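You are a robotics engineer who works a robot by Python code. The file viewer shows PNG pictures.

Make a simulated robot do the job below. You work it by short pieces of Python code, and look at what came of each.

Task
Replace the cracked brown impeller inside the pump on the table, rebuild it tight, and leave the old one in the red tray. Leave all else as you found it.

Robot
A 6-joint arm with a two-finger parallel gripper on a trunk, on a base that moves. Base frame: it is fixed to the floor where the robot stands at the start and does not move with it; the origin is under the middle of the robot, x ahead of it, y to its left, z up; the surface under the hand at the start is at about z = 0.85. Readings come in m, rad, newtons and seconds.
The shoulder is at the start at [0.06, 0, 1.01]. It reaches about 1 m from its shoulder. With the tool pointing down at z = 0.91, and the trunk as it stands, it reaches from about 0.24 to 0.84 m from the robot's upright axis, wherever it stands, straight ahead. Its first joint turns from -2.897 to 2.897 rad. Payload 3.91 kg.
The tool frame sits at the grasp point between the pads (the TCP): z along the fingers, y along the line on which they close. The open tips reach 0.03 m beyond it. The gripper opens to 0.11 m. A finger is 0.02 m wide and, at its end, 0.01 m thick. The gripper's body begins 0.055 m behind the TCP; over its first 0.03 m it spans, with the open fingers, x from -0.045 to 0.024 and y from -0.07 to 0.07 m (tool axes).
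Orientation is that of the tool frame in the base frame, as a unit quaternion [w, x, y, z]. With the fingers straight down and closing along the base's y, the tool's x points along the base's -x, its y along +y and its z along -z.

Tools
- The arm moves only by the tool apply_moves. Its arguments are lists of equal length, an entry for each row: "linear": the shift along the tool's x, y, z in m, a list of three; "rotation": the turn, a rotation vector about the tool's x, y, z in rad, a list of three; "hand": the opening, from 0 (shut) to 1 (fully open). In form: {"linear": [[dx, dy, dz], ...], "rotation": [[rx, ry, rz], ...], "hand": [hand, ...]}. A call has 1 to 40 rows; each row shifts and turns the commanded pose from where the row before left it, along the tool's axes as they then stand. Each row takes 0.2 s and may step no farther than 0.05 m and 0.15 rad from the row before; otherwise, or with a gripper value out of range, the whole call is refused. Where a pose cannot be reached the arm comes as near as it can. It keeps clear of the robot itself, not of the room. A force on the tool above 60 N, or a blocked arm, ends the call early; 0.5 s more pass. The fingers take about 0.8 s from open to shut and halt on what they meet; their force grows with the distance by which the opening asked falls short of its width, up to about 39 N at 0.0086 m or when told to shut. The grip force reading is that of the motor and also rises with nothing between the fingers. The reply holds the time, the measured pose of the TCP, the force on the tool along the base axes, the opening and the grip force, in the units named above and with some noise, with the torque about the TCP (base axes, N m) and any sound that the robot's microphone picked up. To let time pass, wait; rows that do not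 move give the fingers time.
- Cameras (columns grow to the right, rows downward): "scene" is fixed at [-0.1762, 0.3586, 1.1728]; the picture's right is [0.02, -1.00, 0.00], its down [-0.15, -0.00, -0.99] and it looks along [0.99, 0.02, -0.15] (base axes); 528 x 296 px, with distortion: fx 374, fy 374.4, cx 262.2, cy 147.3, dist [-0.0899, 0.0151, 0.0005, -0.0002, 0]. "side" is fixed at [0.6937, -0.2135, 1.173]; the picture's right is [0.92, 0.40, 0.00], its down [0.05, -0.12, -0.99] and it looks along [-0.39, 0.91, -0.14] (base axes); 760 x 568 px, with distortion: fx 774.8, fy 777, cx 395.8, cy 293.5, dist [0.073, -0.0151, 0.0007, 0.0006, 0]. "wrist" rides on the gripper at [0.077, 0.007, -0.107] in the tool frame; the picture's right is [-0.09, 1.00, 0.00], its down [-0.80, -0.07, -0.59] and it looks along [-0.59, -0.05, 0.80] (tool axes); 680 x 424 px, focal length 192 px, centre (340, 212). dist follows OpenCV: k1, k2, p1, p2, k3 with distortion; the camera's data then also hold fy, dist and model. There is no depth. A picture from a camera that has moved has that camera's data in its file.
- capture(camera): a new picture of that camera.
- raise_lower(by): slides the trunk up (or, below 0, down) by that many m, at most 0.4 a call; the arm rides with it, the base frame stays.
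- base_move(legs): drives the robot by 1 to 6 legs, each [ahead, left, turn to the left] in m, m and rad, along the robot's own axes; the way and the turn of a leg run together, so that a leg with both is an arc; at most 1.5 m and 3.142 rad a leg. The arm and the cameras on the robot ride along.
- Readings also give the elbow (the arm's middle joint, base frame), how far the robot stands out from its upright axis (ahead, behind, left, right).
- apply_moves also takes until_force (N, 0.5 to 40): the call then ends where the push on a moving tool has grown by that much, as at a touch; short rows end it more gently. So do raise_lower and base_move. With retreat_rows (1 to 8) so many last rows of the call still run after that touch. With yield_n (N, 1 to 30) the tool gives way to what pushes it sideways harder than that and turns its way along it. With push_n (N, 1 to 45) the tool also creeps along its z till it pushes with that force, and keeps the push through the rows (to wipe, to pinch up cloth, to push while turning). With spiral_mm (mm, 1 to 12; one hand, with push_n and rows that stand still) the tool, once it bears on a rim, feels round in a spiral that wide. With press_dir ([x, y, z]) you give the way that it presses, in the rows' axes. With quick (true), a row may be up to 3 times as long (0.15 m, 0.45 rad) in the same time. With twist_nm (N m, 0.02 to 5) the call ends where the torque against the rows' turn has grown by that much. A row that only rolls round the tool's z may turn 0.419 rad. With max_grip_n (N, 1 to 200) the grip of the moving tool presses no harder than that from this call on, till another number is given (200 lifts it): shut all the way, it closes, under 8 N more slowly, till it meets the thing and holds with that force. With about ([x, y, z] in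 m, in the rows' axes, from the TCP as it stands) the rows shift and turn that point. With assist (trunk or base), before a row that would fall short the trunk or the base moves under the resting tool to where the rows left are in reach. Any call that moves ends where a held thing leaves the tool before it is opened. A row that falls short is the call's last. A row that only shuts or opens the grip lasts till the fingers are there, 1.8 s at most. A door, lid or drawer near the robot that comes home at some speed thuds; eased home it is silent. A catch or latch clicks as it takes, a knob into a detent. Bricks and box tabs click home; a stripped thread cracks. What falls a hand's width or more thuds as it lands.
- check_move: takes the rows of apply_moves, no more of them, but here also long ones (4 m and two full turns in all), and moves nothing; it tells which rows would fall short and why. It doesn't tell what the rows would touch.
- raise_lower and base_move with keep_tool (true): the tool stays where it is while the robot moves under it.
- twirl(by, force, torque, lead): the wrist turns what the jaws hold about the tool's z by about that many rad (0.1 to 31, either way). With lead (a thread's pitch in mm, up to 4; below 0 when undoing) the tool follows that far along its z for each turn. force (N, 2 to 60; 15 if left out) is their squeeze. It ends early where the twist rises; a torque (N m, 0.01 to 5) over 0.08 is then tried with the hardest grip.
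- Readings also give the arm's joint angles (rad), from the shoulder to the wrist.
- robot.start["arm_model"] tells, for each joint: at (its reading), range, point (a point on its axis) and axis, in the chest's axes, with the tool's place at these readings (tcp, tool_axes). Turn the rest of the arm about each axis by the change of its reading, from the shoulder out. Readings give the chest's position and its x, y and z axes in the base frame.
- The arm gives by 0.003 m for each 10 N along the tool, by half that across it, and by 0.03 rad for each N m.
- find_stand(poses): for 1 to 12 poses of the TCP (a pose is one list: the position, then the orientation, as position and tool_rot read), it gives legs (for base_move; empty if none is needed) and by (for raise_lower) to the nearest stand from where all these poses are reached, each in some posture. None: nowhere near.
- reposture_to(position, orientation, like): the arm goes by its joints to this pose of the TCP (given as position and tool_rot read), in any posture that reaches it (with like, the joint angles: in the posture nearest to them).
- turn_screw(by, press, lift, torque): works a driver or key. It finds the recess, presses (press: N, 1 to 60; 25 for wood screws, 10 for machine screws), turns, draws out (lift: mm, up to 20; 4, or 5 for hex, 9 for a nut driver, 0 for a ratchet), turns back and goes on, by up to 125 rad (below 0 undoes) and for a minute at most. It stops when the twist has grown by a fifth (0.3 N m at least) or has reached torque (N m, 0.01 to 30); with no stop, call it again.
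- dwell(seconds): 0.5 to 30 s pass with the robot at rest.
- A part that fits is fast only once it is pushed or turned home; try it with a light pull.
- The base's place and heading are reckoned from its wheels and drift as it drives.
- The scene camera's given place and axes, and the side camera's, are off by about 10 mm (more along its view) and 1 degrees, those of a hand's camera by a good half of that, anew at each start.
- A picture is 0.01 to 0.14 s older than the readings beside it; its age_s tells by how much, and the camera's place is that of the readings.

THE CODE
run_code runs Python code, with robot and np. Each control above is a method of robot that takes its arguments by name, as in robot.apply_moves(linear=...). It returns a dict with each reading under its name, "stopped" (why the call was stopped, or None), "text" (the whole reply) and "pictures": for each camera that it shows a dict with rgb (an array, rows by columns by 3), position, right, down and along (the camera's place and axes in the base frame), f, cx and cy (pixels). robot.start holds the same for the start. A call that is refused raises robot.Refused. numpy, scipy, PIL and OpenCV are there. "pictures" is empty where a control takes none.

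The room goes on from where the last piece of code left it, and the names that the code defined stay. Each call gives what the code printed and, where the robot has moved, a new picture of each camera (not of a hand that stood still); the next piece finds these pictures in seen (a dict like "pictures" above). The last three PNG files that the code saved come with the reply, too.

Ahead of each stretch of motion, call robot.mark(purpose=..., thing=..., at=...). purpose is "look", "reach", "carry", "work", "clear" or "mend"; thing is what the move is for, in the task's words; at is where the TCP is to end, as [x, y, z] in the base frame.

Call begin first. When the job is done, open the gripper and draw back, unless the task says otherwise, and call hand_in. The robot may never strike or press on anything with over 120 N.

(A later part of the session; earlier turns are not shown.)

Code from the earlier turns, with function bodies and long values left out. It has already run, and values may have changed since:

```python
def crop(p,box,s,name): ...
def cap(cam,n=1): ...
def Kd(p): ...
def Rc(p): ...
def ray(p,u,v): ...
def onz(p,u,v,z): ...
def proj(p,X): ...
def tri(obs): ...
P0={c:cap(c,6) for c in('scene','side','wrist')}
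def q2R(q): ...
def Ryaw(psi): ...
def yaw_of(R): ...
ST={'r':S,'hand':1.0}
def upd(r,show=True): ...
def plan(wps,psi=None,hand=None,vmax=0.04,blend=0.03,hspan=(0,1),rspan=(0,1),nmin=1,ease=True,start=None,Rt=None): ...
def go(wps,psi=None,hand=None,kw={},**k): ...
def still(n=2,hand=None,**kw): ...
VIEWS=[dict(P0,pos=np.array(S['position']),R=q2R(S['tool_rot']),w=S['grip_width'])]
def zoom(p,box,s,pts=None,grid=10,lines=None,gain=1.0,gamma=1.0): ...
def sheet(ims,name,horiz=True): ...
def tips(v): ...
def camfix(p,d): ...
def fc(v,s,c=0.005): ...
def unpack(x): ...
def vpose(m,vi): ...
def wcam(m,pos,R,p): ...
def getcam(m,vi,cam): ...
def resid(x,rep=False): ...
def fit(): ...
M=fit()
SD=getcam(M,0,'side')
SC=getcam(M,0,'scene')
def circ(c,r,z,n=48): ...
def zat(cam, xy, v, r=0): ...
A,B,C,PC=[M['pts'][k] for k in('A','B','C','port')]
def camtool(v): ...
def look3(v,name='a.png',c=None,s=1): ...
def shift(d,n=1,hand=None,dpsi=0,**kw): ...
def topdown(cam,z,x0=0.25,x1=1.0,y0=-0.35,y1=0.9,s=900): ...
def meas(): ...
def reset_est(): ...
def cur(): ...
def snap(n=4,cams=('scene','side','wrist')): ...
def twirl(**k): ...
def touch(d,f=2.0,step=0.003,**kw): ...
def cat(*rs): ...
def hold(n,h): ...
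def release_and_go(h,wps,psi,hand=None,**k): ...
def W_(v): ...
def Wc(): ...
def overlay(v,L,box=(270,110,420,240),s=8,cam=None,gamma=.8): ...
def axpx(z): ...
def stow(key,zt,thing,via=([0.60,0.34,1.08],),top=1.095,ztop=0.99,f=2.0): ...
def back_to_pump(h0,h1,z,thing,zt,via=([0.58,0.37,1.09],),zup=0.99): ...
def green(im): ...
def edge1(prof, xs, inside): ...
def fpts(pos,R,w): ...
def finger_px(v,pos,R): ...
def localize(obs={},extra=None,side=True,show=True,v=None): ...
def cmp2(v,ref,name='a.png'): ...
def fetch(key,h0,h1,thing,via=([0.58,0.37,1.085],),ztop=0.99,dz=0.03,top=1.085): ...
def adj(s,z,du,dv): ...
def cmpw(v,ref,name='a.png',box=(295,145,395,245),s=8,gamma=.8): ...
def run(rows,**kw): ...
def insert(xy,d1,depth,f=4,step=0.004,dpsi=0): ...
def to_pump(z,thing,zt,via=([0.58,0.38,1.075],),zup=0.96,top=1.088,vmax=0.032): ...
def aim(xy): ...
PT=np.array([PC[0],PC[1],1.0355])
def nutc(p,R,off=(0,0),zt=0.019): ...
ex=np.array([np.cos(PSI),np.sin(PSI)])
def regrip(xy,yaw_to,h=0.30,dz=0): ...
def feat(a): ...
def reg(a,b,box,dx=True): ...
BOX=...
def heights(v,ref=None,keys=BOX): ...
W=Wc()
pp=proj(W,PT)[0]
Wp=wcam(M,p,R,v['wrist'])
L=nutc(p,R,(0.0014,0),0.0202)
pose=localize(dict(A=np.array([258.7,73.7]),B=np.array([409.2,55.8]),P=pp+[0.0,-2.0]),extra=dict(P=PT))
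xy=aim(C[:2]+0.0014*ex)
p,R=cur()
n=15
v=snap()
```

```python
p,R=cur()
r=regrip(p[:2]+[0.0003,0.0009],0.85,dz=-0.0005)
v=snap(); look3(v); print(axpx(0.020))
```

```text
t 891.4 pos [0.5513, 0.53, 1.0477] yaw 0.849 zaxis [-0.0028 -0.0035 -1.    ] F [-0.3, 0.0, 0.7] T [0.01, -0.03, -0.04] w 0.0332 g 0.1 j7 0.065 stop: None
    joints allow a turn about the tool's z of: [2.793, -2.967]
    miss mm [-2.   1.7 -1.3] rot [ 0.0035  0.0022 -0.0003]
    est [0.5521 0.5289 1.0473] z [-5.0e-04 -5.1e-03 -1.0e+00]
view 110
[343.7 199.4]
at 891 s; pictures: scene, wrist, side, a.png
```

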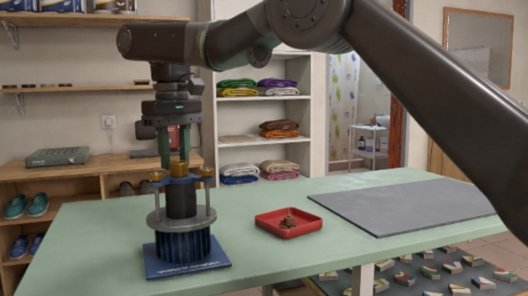

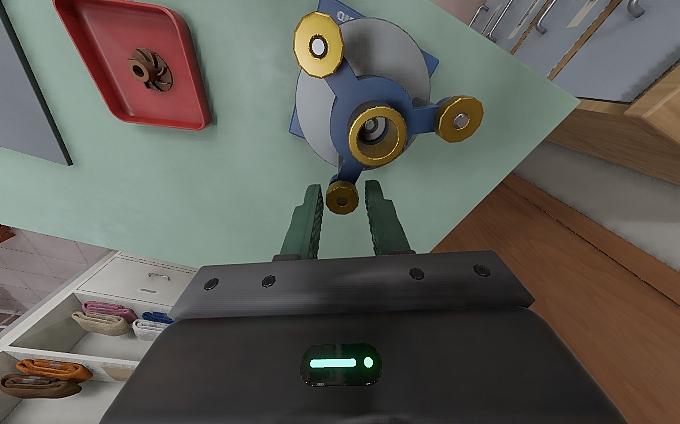

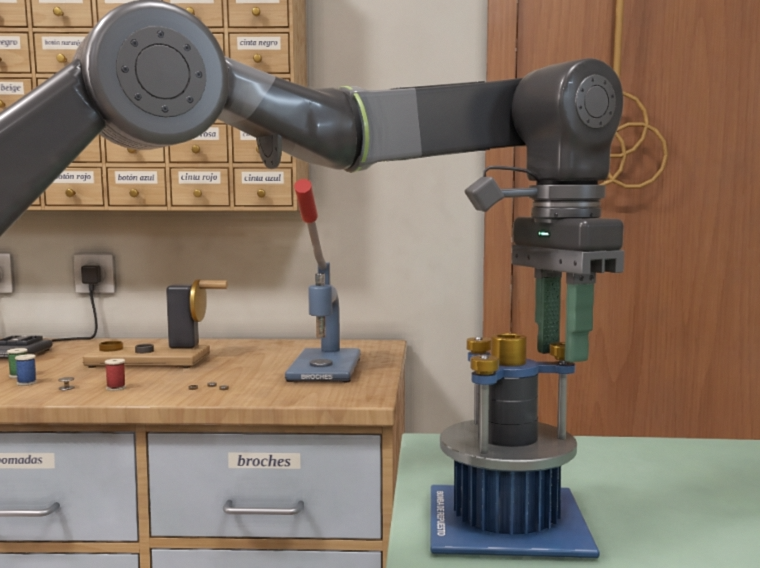

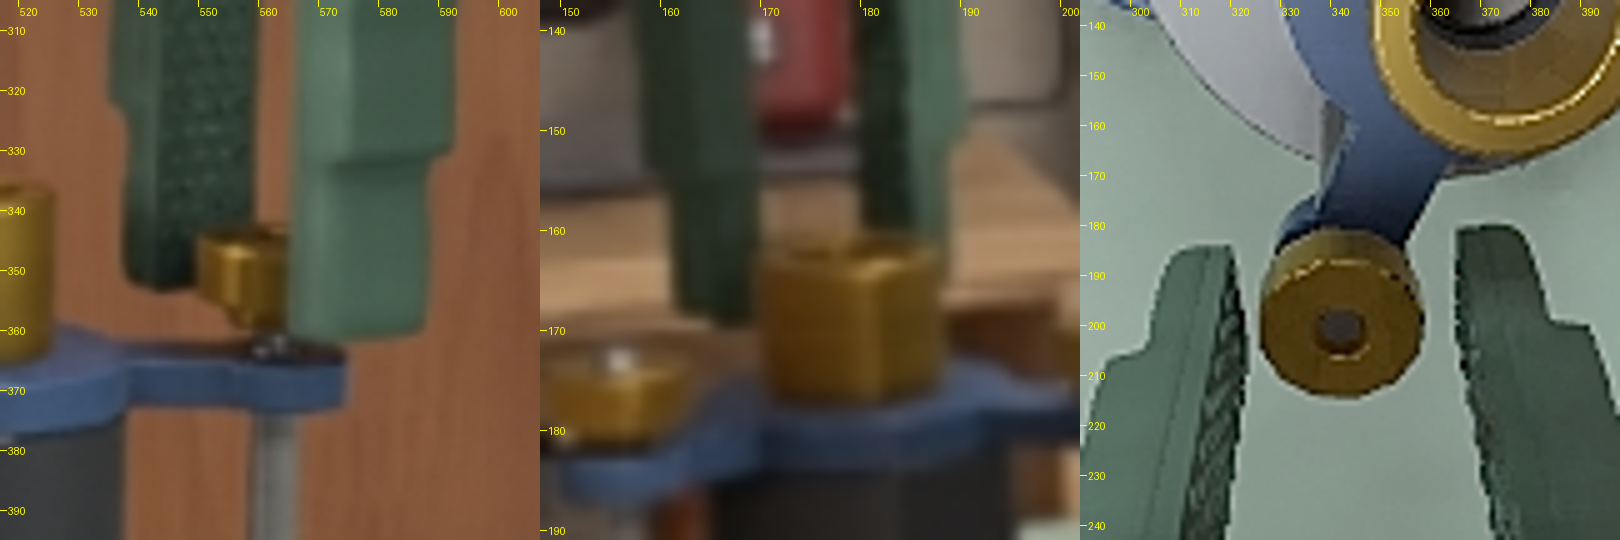

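```python
r=run(dict(linear=[[-0.0005,-0.0007,0]],rotation=[[0,0,0]],hand=[0.0]),max_grip_n=15)
r=twirl(by=18,lead=1.25,force=15,torque=0.08)
print(r['text'])
v=snap(); look3(v)
BOX['nutCm']=(552,349,574,364)
heights(v)
sheet([zoom(x['side'],(460,325,590,395),7) for x in (v,P0)],'b.png')
```

```text
t 892.5 pos [0.5514, 0.5287, 1.0484] yaw 0.849 zaxis [ 0.0035 -0.0028 -1.    ] F [-1.1, -1.4, 0.6] T [0.02, 0.02, -0.03] w 0.0252 g 13.0 j7 0.063 stop: None
    joints allow a turn about the tool's z of: [2.793, -2.967]
    miss mm [-1.5  0.   0.1] rot [ 0.0034 -0.0036  0.0002]
    est [0.5525 0.5288 1.0474] z [ 7.e-04 -4.e-03 -1.e+00]
t 952.1 pos [0.5535, 0.5308, 1.0433] yaw -1.460 zaxis [-0.0064 -0.0131 -0.9999] F [-0.2, -0.3, 0.1] T [0.0, 0.0, 0.01] w 0.0397 g 0.0 j7 2.374 stop: None
    mean force: [-0.16, 0.01, 0.07] | fingers rolled: 17.994 | strokes: 7
time_s: 952.1
position: [0.5535, 0.5308, 1.0433]
tool_rot: [0.002, 0.667, 0.745, -0.007]
ft_force: [-0.2, -0.3, 0.1]
mean force: [-0.16, 0.01, 0.07]
wrist_torque: [0.0, 0.0, 0.01]
grip_width: 0.0397
grasp_force: 0.0
joint angles: [-0.911, 1.086, 0.0, 0.358, -0.002, 1.71, 2.374]
elbow: [0.2802, 0.2823, 1.2538]
trunk travel left (down, up): [-0.425, 0.115]
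robot x, y, heading: [-0.0004, 0.0024, 0.005]
stands out: [0.612, 0.28, 0.634, 0.28]
chest position: [0.0011, 0.0021, 1.0094]
chest axes: [[1.0, 0.0, -0.0012], [0.0, 1.0, -0.0021], [0.0012, 0.0021, 1.0]]
fingers rolled: 17.994
strokes: 7
view 111
nutA [ 0.   -0.48] 1.8
earA [-0.44 -0.49] 2.0
earAb [-0.24 -0.19] 6.0
nutB [ 0.34 -0.14] 5.1
earB [ 0.13 -0.31] 1.9
earC [ 0.01 -0.06] 2.1
armC [-0.1 -0.2] 3.1
nutC [-0.12 -0.85] 4.3
port [-0.19 -0.28] 6.8
flange [-0.06 -0.06] 2.4
nutCm [ 0.02 -0.97] 8.5
at 952 s; pictures: scene, wrist, side, a.png, b.png
```

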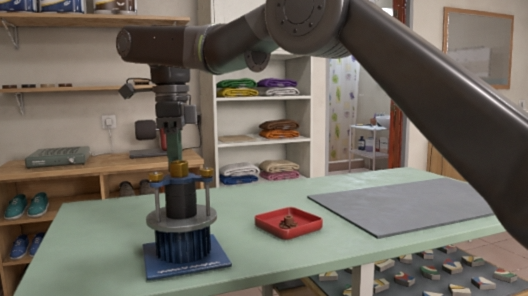

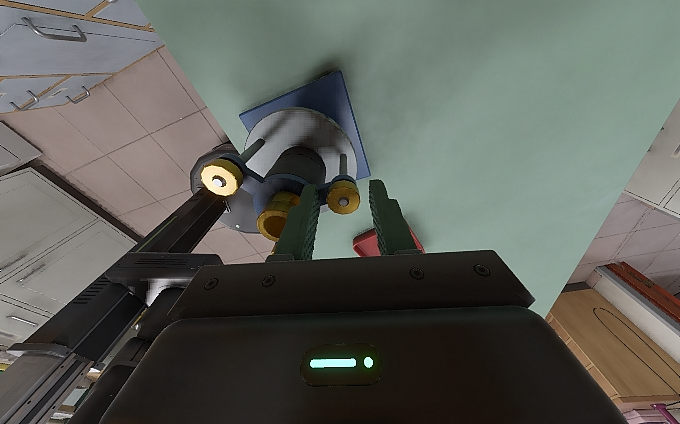

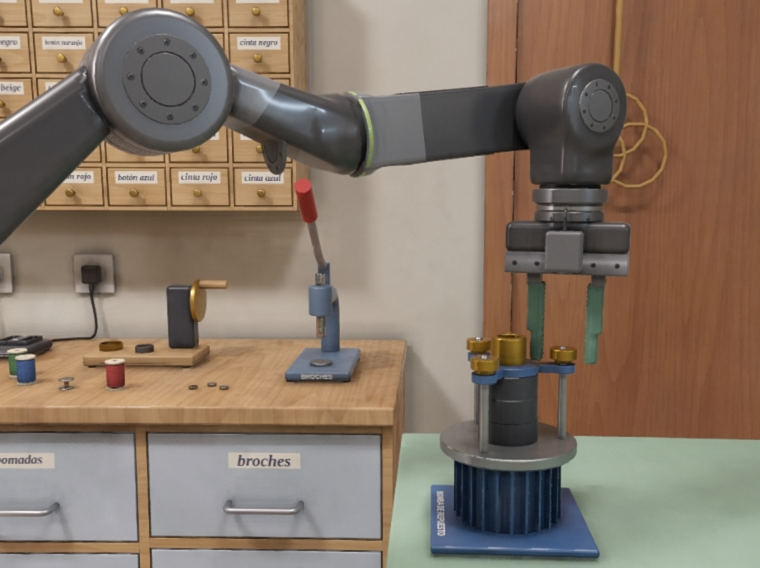

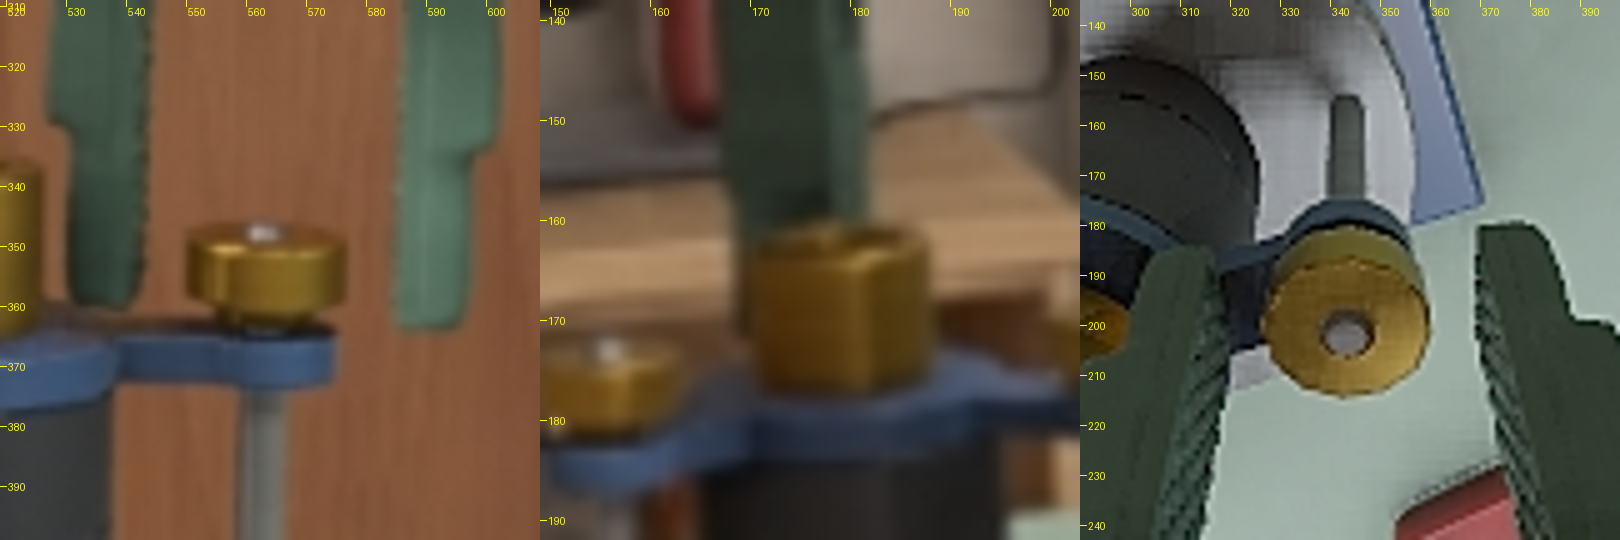

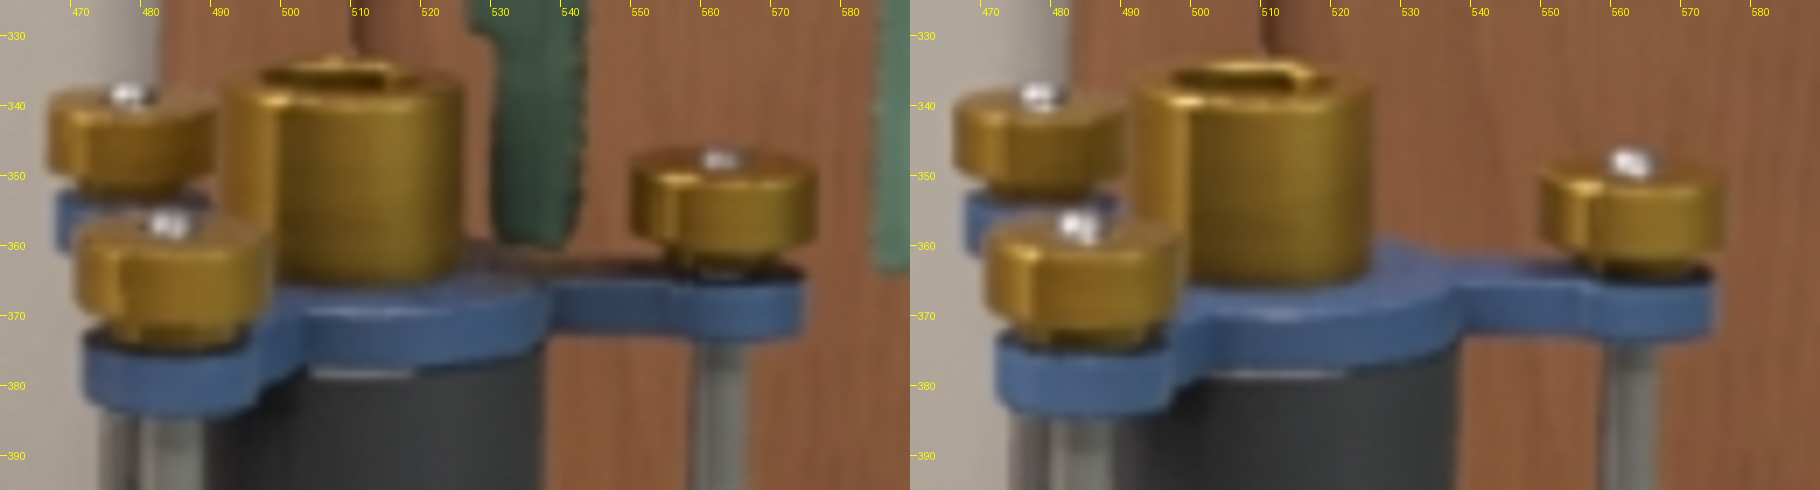

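```python
p,R=cur(); print(p,R[:,2])
r=go([[p[0]-0.0002,p[1]-0.0010,p[2]+0.0005]],yaw_of(R),hand=0.30)
r=twirl(by=3.8,lead=1.25,force=15,torque=0.08)
print(r['text'])
v=snap(); look3(v); heights(v)
sheet([zoom(x['side'],(460,325,590,395),7) for x in (v,P0)],'b.png')
```

```text
[0.55361522 0.52963608 1.04339013] [-0.00624382 -0.01347883 -0.99988966]
t 952.9 pos [0.5521, 0.529, 1.0446] yaw -1.463 zaxis [-0.0015  0.0013 -1.    ] F [-0.2, -0.7, 0.8] T [0.04, -0.02, -0.03] w 0.0355 g 0.0 j7 2.374 stop: None
    joints allow a turn about the tool's z of: [0.524, -5.236]
    miss mm [-1.  -0.5  0.8] rot [ 0.002   0.0012 -0.0005]
    est [0.5529 0.5284 1.0443] z [-6.e-04  1.e-03 -1.e+00]
t 978.0 pos [0.5515, 0.5289, 1.0431] yaw 1.040 zaxis [ 4.5e-03  3.0e-04 -1.0e+00] F [0.4, 0.6, -0.3] T [-0.02, 0.0, 0.01] w 0.0376 g 0.2 j7 -0.131 stop: None
    mean force: [-0.39, -0.38, 0.01] | fingers rolled: 3.805 | strokes: 3
time_s: 978.0
position: [0.5515, 0.5289, 1.0431]
tool_rot: [0.002, -0.497, 0.868, -0.001]
ft_force: [0.4, 0.6, -0.3]
mean force: [-0.39, -0.38, 0.01]
wrist_torque: [-0.02, 0.0, 0.01]
grip_width: 0.0376
grasp_force: 0.2
joint angles: [-0.913, 1.072, 0.0, 0.387, -0.003, 1.679, -0.131]
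elbow: [0.2767, 0.2807, 1.2603]
trunk travel left (down, up): [-0.425, 0.115]
robot x, y, heading: [-0.0004, 0.0024, 0.005]
stands out: [0.613, 0.28, 0.618, 0.28]
chest position: [0.0011, 0.0021, 1.0094]
chest axes: [[1.0, 0.0, -0.0012], [0.0, 1.0, -0.0021], [0.0012, 0.0021, 1.0]]
fingers rolled: 3.805
strokes: 3
view 112
nutA [ 0.   -0.48] 1.9
earA [-0.46 -0.52] 2.1
earAb [-0.25 -0.19] 6.0
nutB [ 0.34 -0.14] 5.2
earB [ 0.12 -0.34] 2.0
earC [0.24 0.23] 6.4
armC [-2.   -0.17] 4.7
nutC [-4.1   0.27] 7.3
port [-0.08 -0.35] 5.7
flange [-0.   -0.02] 4.4
nutCm [-1.4   0.07] 17.5
at 978 s; pictures: scene, wrist, side, a.png, b.png
```

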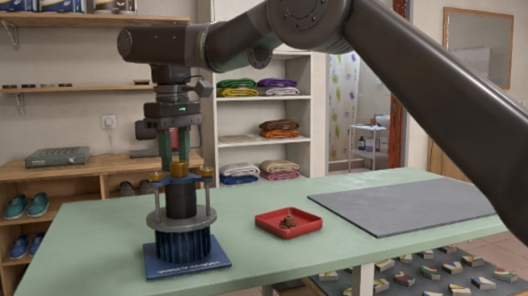

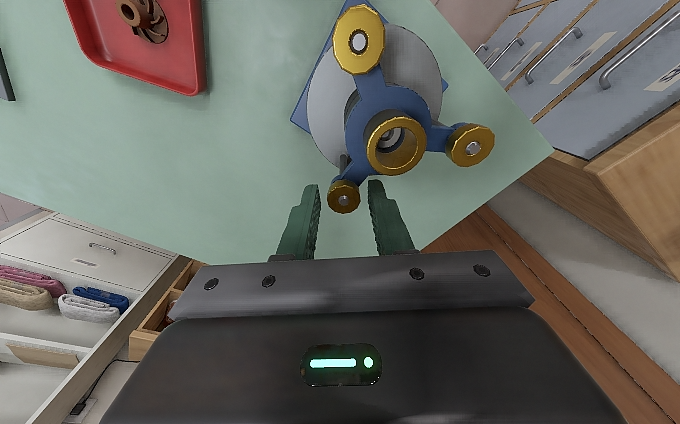

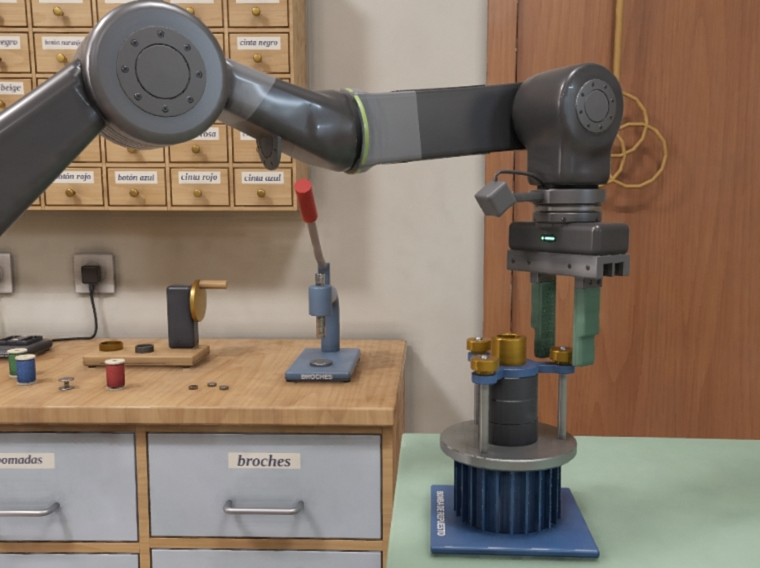

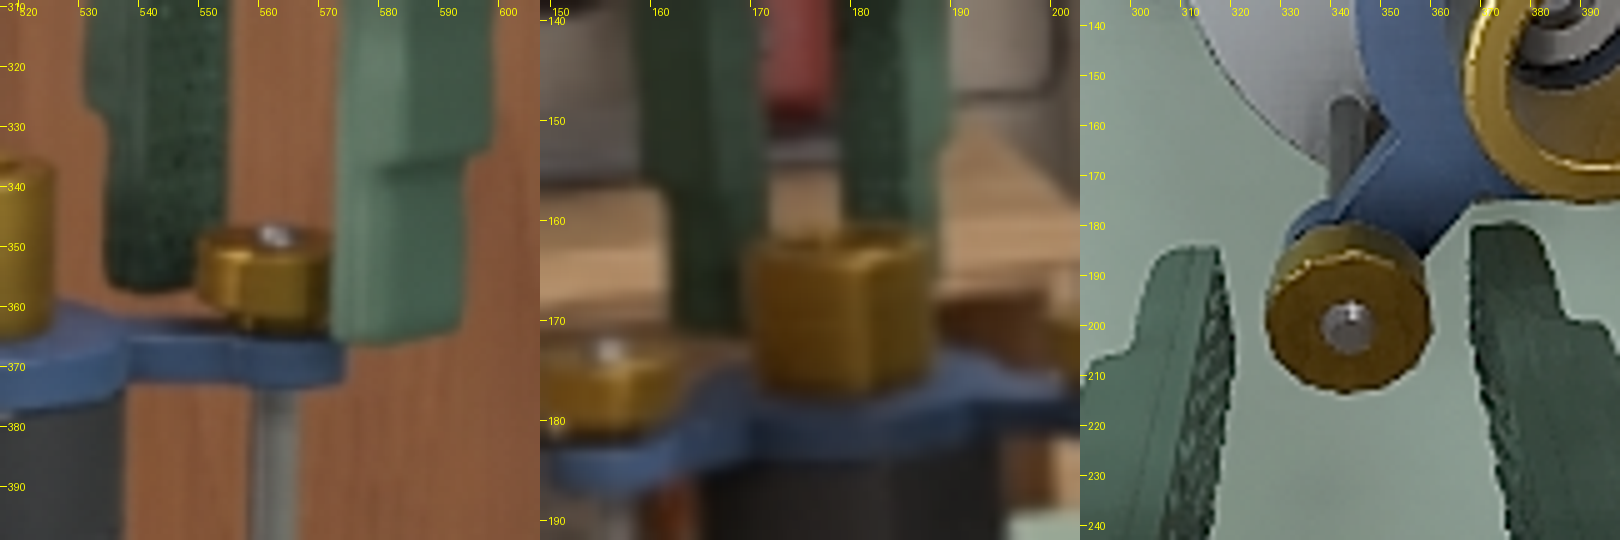

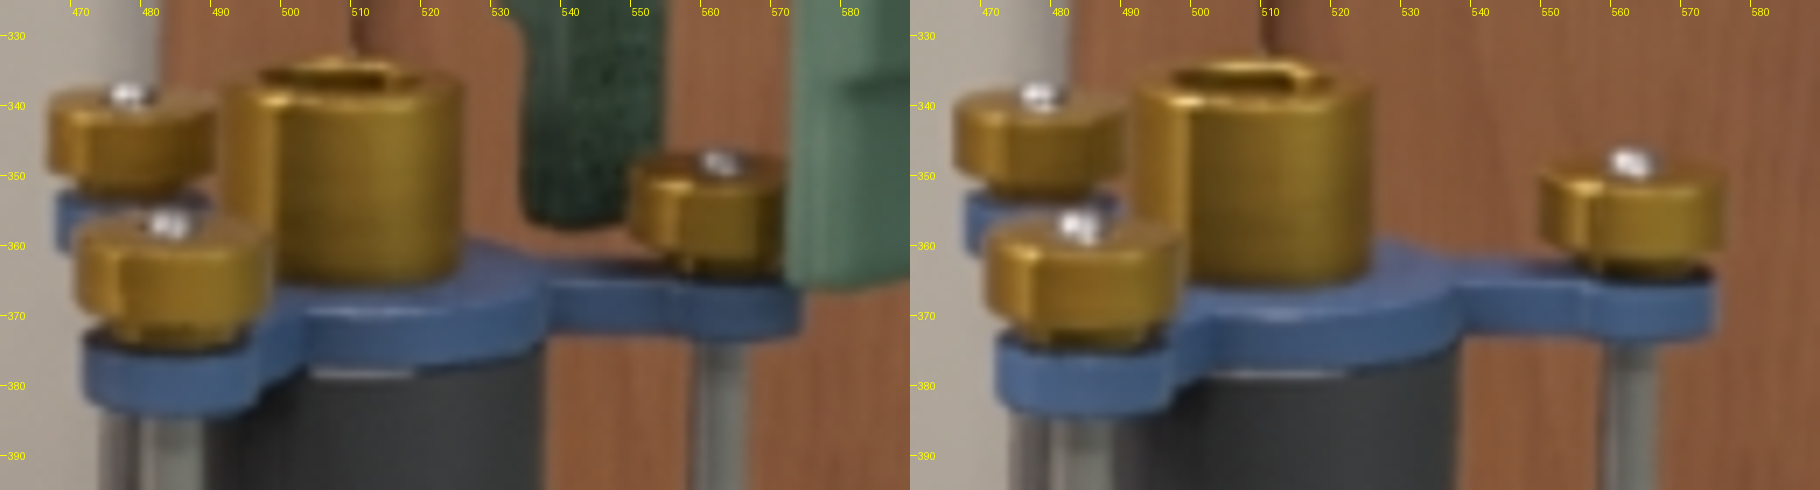

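```python
def to_nut(S,name,psi,h=0.35):
    p,R=cur()
    robot.mark(purpose='reach',thing=name,at=[round(S[0],4),round(S[1],4),1.043])
    r=go([[p[0],p[1],1.08],[S[0],S[1],1.08],[S[0],S[1],1.0432]],psi,hand=h,vmax=0.028,blend=[0.012,0.012],rspan=(0.22,0.75),hspan=(0.25,0.7))
    assert not r['stopped']
    v=snap(); look3(v); print('on axis',axpx(cur()[0][2]-1.0237)); return v
v=to_nut(A,'first thumb nut',1.1)
heights(v)
```

```text
t 981.1 pos [0.496, 0.4594, 1.0416] yaw 1.098 zaxis [-0.0021  0.0034 -1.    ] F [0.1, 0.1, 0.7] T [0.02, 0.03, 0.02] w 0.0449 g 0.0 j7 -0.187 stop: None
    joints allow a turn about the tool's z of: [3.142, -2.793]
    miss mm [ 1.3  0.4 -1.2] rot [ 0.0031  0.003  -0.0012]
    est [0.4954 0.4596 1.0426] z [-0.0015  0.0015 -1.    ]
view 113
on axis [343.7 200.1]
nutA [1.31 6.96] 16.6
earA [-0.53 -0.6 ] 2.3
earAb [-0.1  -0.44] 8.6
nutB [-1.94  1.68] 23.6
earB [-2.98  1.67] 19.1
earC [-0.06 -0.09] 1.3
armC [-0.65 -0.17] 2.7
nutC [-0.16 -0.31] 3.6
port [-0.55 -2.67] 12.1
flange [-0.03 -0.  ] 1.3
nutCm [ 0.01 -0.23] 4.9
at 981 s; pictures: scene, wrist, side, a.png
```

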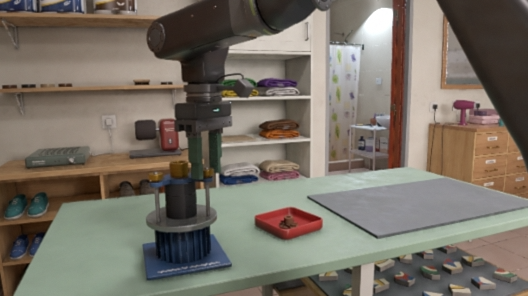

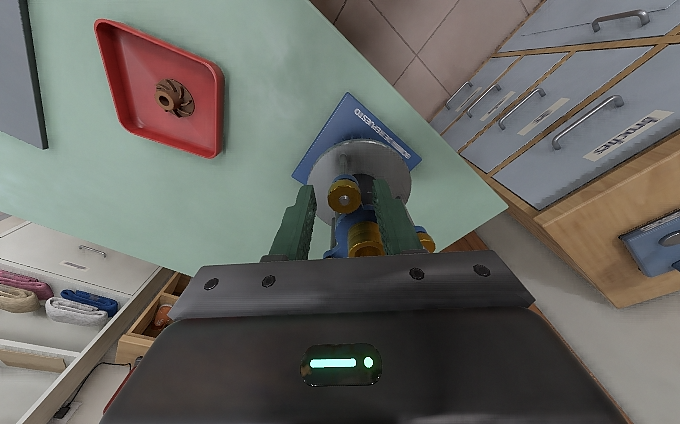

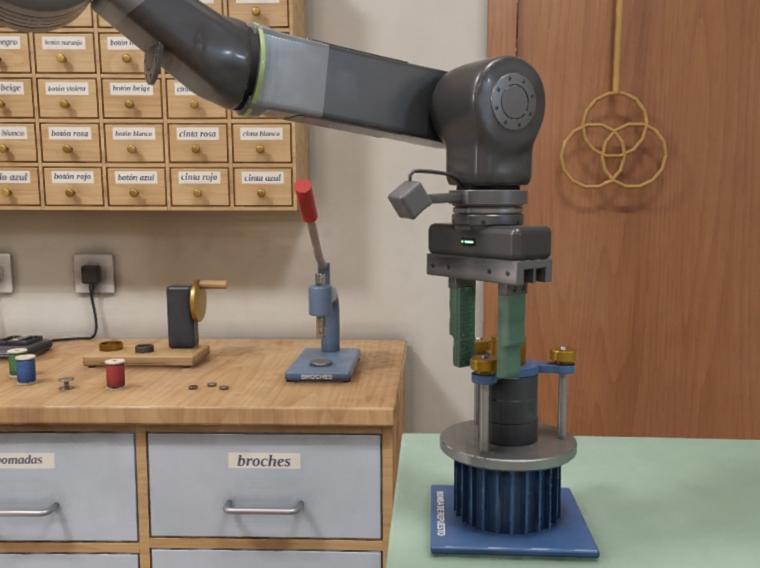

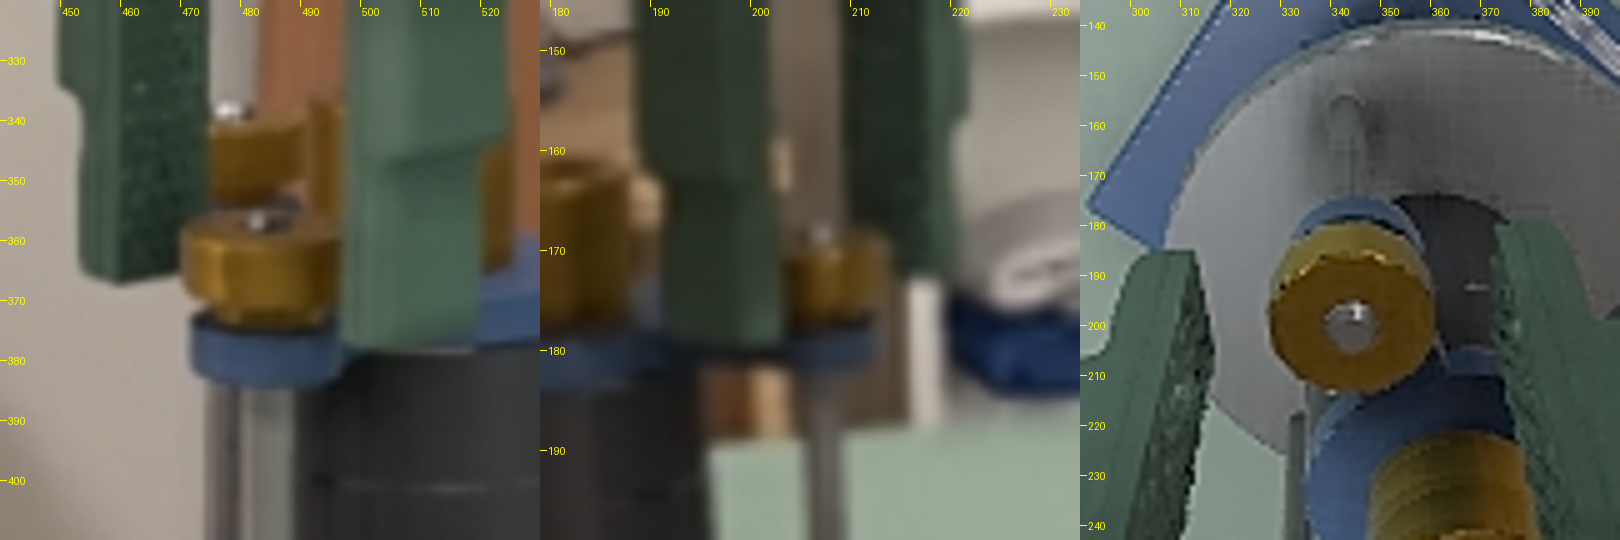

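```python
robot.mark(purpose='work',thing='first thumb nut',at=[0.495,0.4595,1.0425])
r=run(dict(linear=[[0,0.0004,-0.0004]],rotation=[[0,0,0]],hand=[0.0]),max_grip_n=30)
def turn(n,step,tw):
    j0=ST['r']['joint angles'][-1]
    r=run(dict(linear=[[0,0,step*0.00125/2/np.pi]]*n,rotation=[[0,0,step]]*n,hand=[0.0]*n),twist_nm=tw)
    print('turned',round(r['joint angles'][-1]-j0,3)); return r
r=turn(25,0.1,0.12)
v=snap(); look3(v); heights(v)
```

```text
t 982.3 pos [0.4955, 0.4585, 1.0445] yaw 1.101 zaxis [-0.0051 -0.0031 -1.    ] F [-0.1, -2.4, 0.1] T [0.01, -0.04, 0.02] w 0.0248 g 26.8 j7 -0.185 stop: None
    joints allow a turn about the tool's z of: [3.142, -2.793]
    miss mm [ 0.2 -0.7  0.9] rot [-0.0039  0.0034  0.0012]
    est [0.4952 0.4595 1.0433] z [-2.6e-03  2.0e-04 -1.0e+00]
t 988.4 pos [0.4954, 0.4584, 1.044] yaw -1.264 zaxis [-0.0024 -0.0032 -1.    ] F [-0.1, -2.2, -0.3] T [0.03, -0.08, -0.1] w 0.0248 g 27.7 j7 2.178 stop: stopped in row 25: the torque grew by the amount asked; the commanded pose is now the measured one
    joints allow a turn about the tool's z of: [0.698, -5.061] | stopped in row 25: the torque grew by the amount asked; the commanded pose is now the measured one
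    est [0.4959 0.458  1.0432] z [-0.003  -0.0036 -1.    ]
turned 2.363
view 114
nutA [-0.75 -2.09] 14.9
earA [-0.13 -0.14] 2.0
earAb [-0.04  0.2 ] 7.7
nutB [6.19 4.62] 21.5
earB [  2.63 -11.2 ] 14.3
earC [ 0.02 -0.29] 1.8
armC [-2.32 -0.29] 3.9
nutC [-0.18 -0.27] 3.8
port [ 0.08 -0.2 ] 11.2
flange [-0.02  0.  ] 1.3
nutCm [ 0.46 -0.2 ] 12.1
at 988 s; pictures: scene, wrist, side, a.png
```

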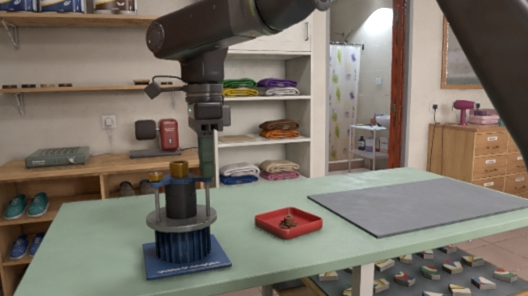

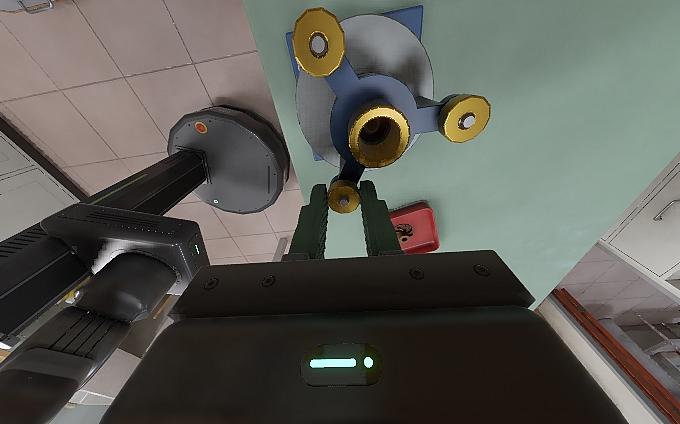

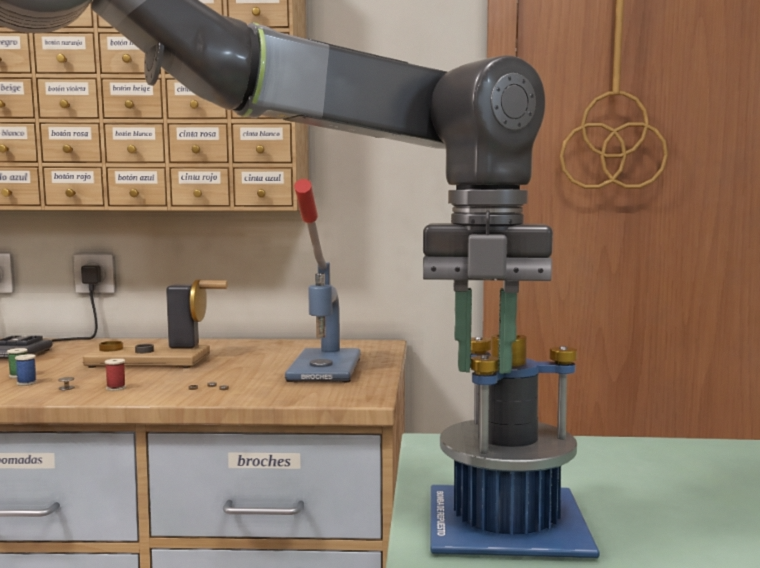

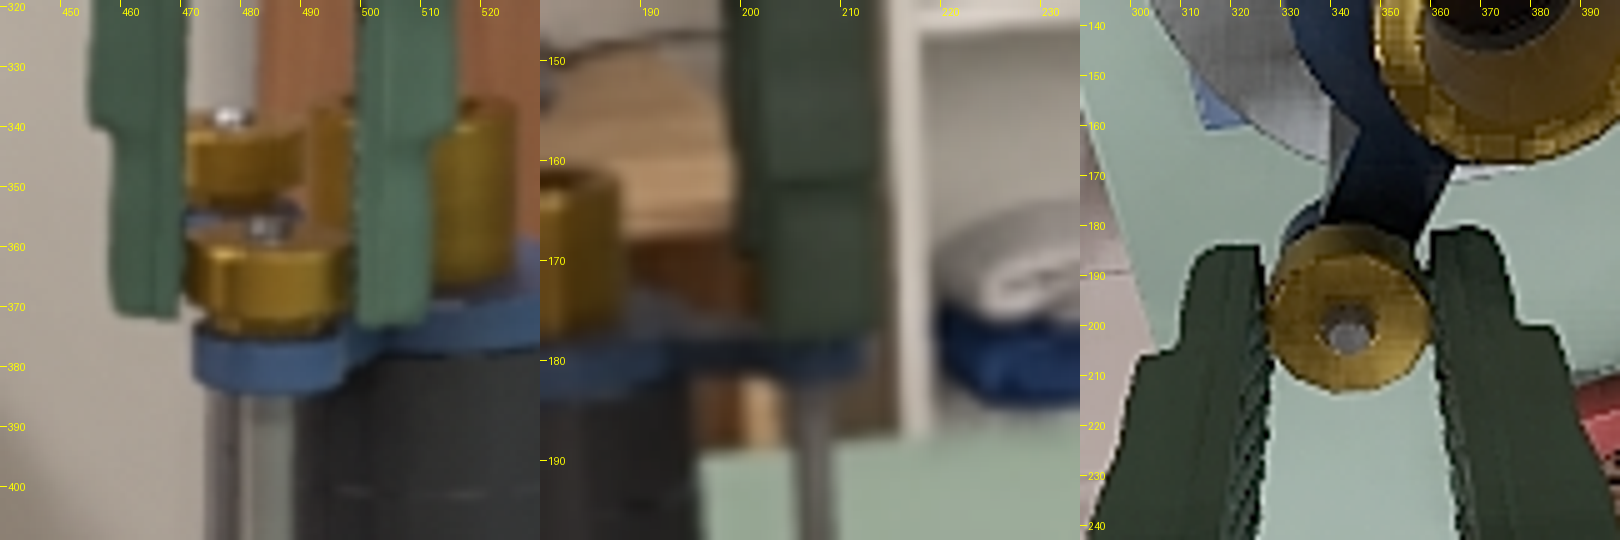

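```python
def to_nut(S,name,psi,h=0.34,z=1.0435):
    p,R=cur()
    robot.mark(purpose='reach',thing=name,at=[round(S[0],4),round(S[1],4),z])
    r=release_and_go(h,[[p[0],p[1],1.08],[S[0],S[1],1.08],[S[0],S[1],z]],psi,hand=h,vmax=0.028,blend=[0.012,0.012],rspan=(0.12,0.8))
    assert not r['stopped']
    v=snap(); look3(v); print('on axis',axpx(cur()[0][2]-1.0237)); return v
v=to_nut(C,'third thumb nut',0.45)
heights(v)
```

```text
t 993.1 pos [0.5503, 0.5306, 1.0433] yaw 0.454 zaxis [ 0.  0. -1.] F [-0.4, 0.1, -0.2] T [-0.01, 0.03, -0.01] w 0.0369 g 0.1 j7 0.459 stop: None
    joints allow a turn about the tool's z of: [2.443, -3.316]
    miss mm [-1.   0.8 -0.1] rot [-0.0004 -0.0004  0.0055]
    est [0.5514 0.5296 1.0434] z [ 2.e-04 -2.e-04 -1.e+00]
view 115
on axis [343.7 199.5]
nutA [0.24 0.09] 4.0
earA [-0.13 -0.01] 1.7
earAb [-0.13  0.19] 5.6
nutB [ 0.37 -0.16] 5.3
earB [ 0.08 -0.35] 2.0
earC [1.14 0.47] 9.5
armC [-0.53 -0.21] 6.8
nutC [-0.68 -1.23] 8.1
port [-0.31 -0.35] 5.7
flange [0.03 0.09] 4.5
nutCm [-0.32  4.62] 18.5
at 993 s; pictures: scene, wrist, side, a.png
```

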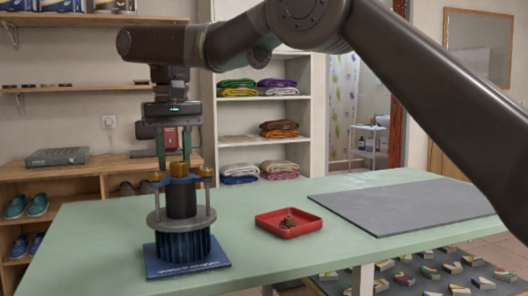

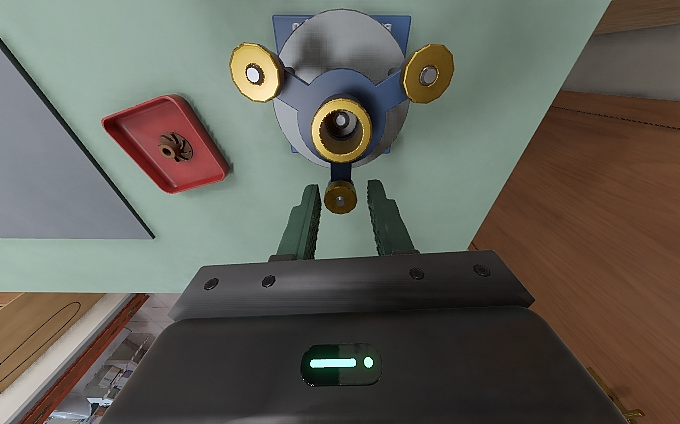

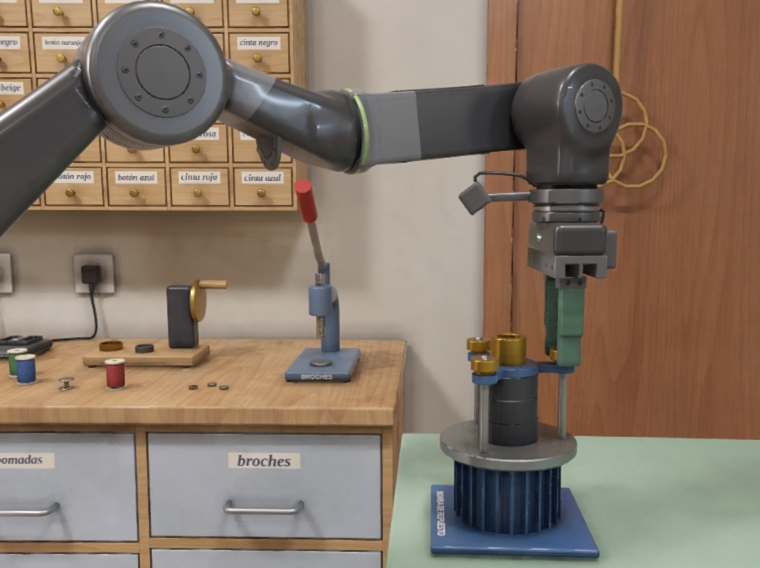

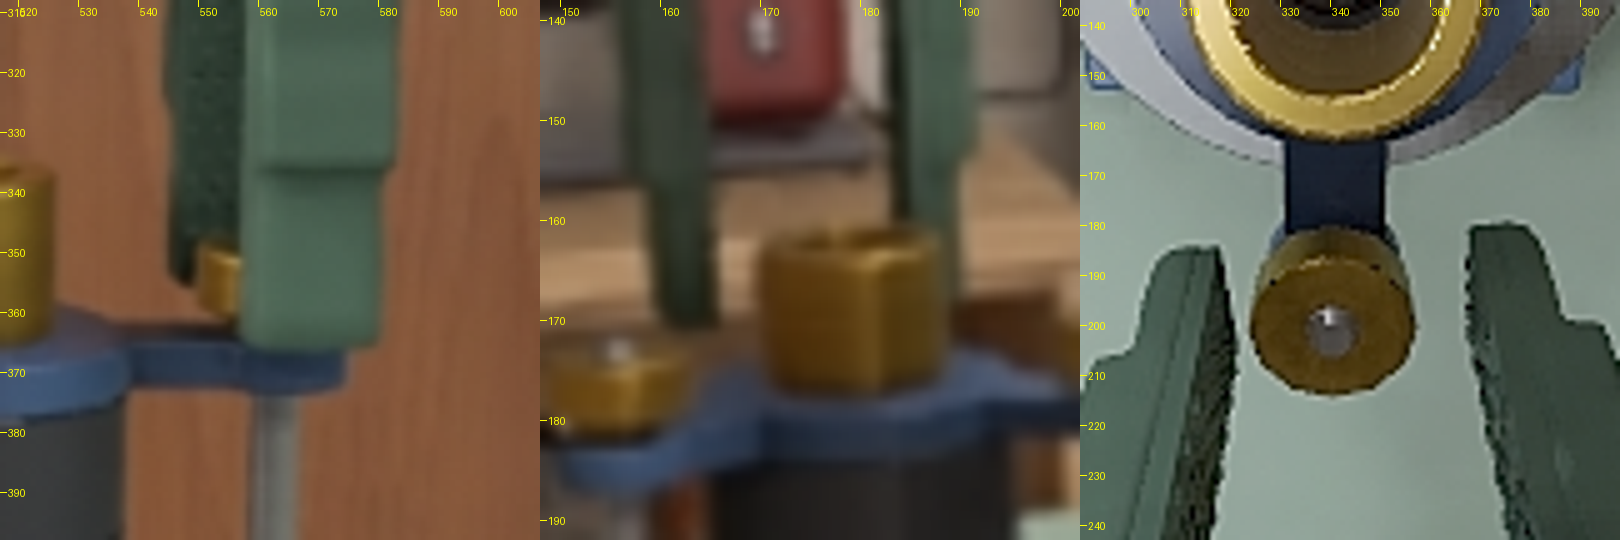

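```python
robot.mark(purpose='work',thing='third thumb nut',at=[0.552,0.529,1.043])
r=run(dict(linear=[[-0.0006,-0.0019,0],[0,0,0]],rotation=[[0,0,0]]*2,hand=[0.29,0.0]),max_grip_n=36)
r=turn(26,0.08,0.2)
v=snap(); look3(v); heights(v)
```

```text
t 993.7 pos [0.5529, 0.5286, 1.0424] yaw 0.454 zaxis [-0.0015 -0.0024 -1.    ] F [-1.2, -1.9, 1.1] T [0.0, 0.0, -0.03] w 0.0247 g 39.0 j7 0.456 stop: None
    joints allow a turn about the tool's z of: [2.443, -3.316]
    miss mm [-0.   0.1 -1.4] rot [-0.0019  0.0008  0.0025]
    est [0.5528 0.5282 1.043 ] z [-1.e-04 -8.e-04 -1.e+00]
t 1000.4 pos [0.5532, 0.5281, 1.0423] yaw -1.034 zaxis [-0.0012 -0.0062 -1.    ] F [-1.9, -2.2, 0.1] T [-0.09, 0.0, -0.14] w 0.023 g 38.5 j7 1.944 stop: stopped in row 19: the torque grew by the amount asked; the commanded pose is now the measured one
    joints allow a turn about the tool's z of: [1.047, -4.887] | stopped in row 19: the torque grew by the amount asked; the commanded pose is now the measured one
    est [0.5533 0.5278 1.0417] z [-5.0e-04 -5.1e-03 -1.0e+00]
turned 1.488
view 116
nutA [0.33 0.06] 4.8
earA [-0.12 -0.16] 1.6
earAb [-0.04  0.13] 6.0
nutB [ 0.36 -0.14] 5.4
earB [ 0.68 -0.3 ] 1.8
earC [0.44 0.  ] 2.3
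armC [0.03 0.17] 5.2
nutC [2.2  0.59] 7.8
port [ 0.41 -0.14] 7.3
flange [ 0.   -0.04] 2.6
nutCm [2.12 1.14] 18.6
at 1000 s; pictures: scene, wrist, side, a.png
```

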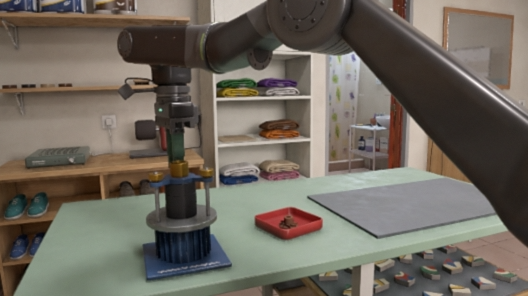

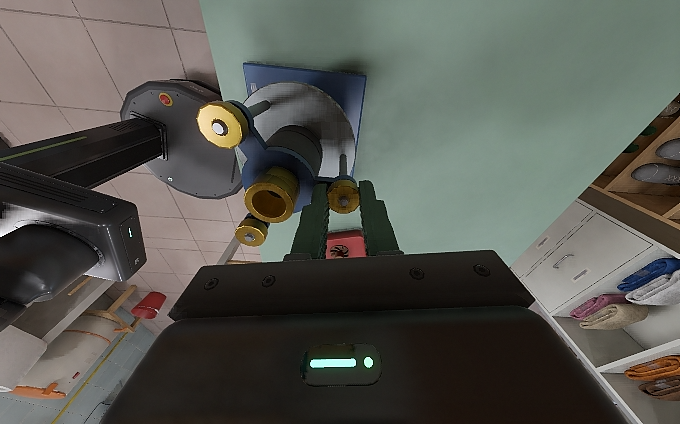

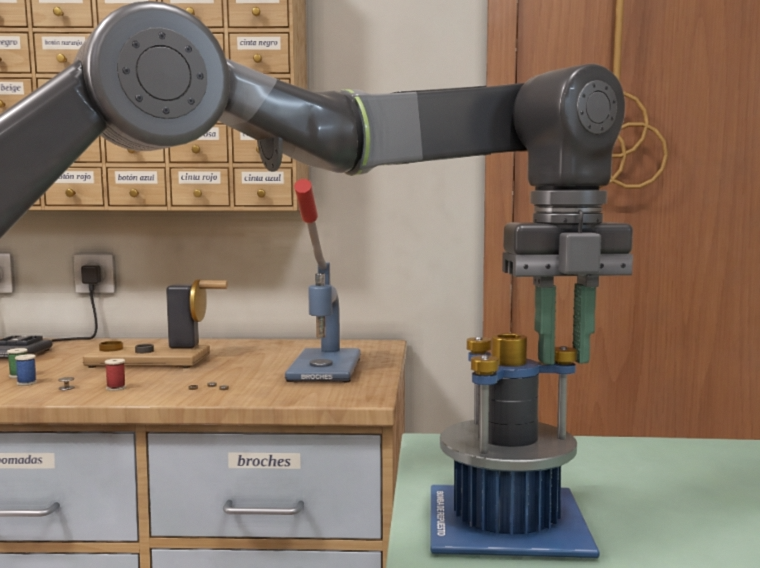

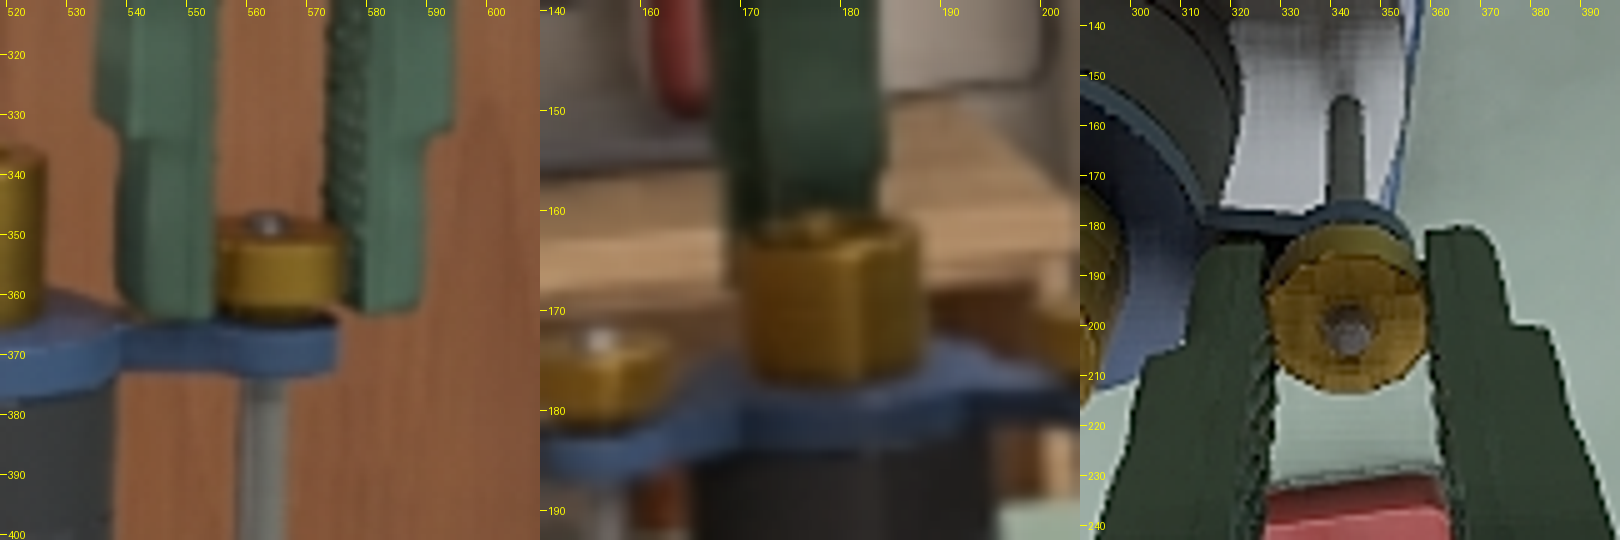

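```python
v=to_nut(B+[0,0.0003,0],'second thumb nut',0.45)
heights(v)
```

```text
t 1004.7 pos [0.462, 0.5444, 1.0433] yaw 0.460 zaxis [-0.0068  0.0025 -1.    ] F [-0.4, -0.2, 0.2] T [0.01, -0.03, -0.02] w 0.0371 g 0.2 j7 0.567 stop: None
    joints allow a turn about the tool's z of: [2.443, -3.491]
    miss mm [-0.5 -0.  -0.1] rot [0.0036 0.0069 0.0106]
    est [0.4627 0.544  1.0435] z [-0.0034  0.0018 -1.    ]
view 117
on axis [343.7 199.5]
nutA [ 0.24 -0.  ] 5.0
earA [-0.12 -0.11] 1.5
earAb [-0.11  0.06] 4.3
nutB [ -2.13 -10.41] 27.0
earB [ 0.69 -0.53] 2.7
earC [0.23 0.06] 1.1
armC [-0.24  0.03] 1.5
nutC [-0.11 -0.21] 2.6
port [ 0.41 -0.16] 2.2
flange [ 0.02 -0.  ] 0.7
nutCm [-0.17 -0.05] 5.1
at 1005 s; pictures: scene, wrist, side, a.png
```

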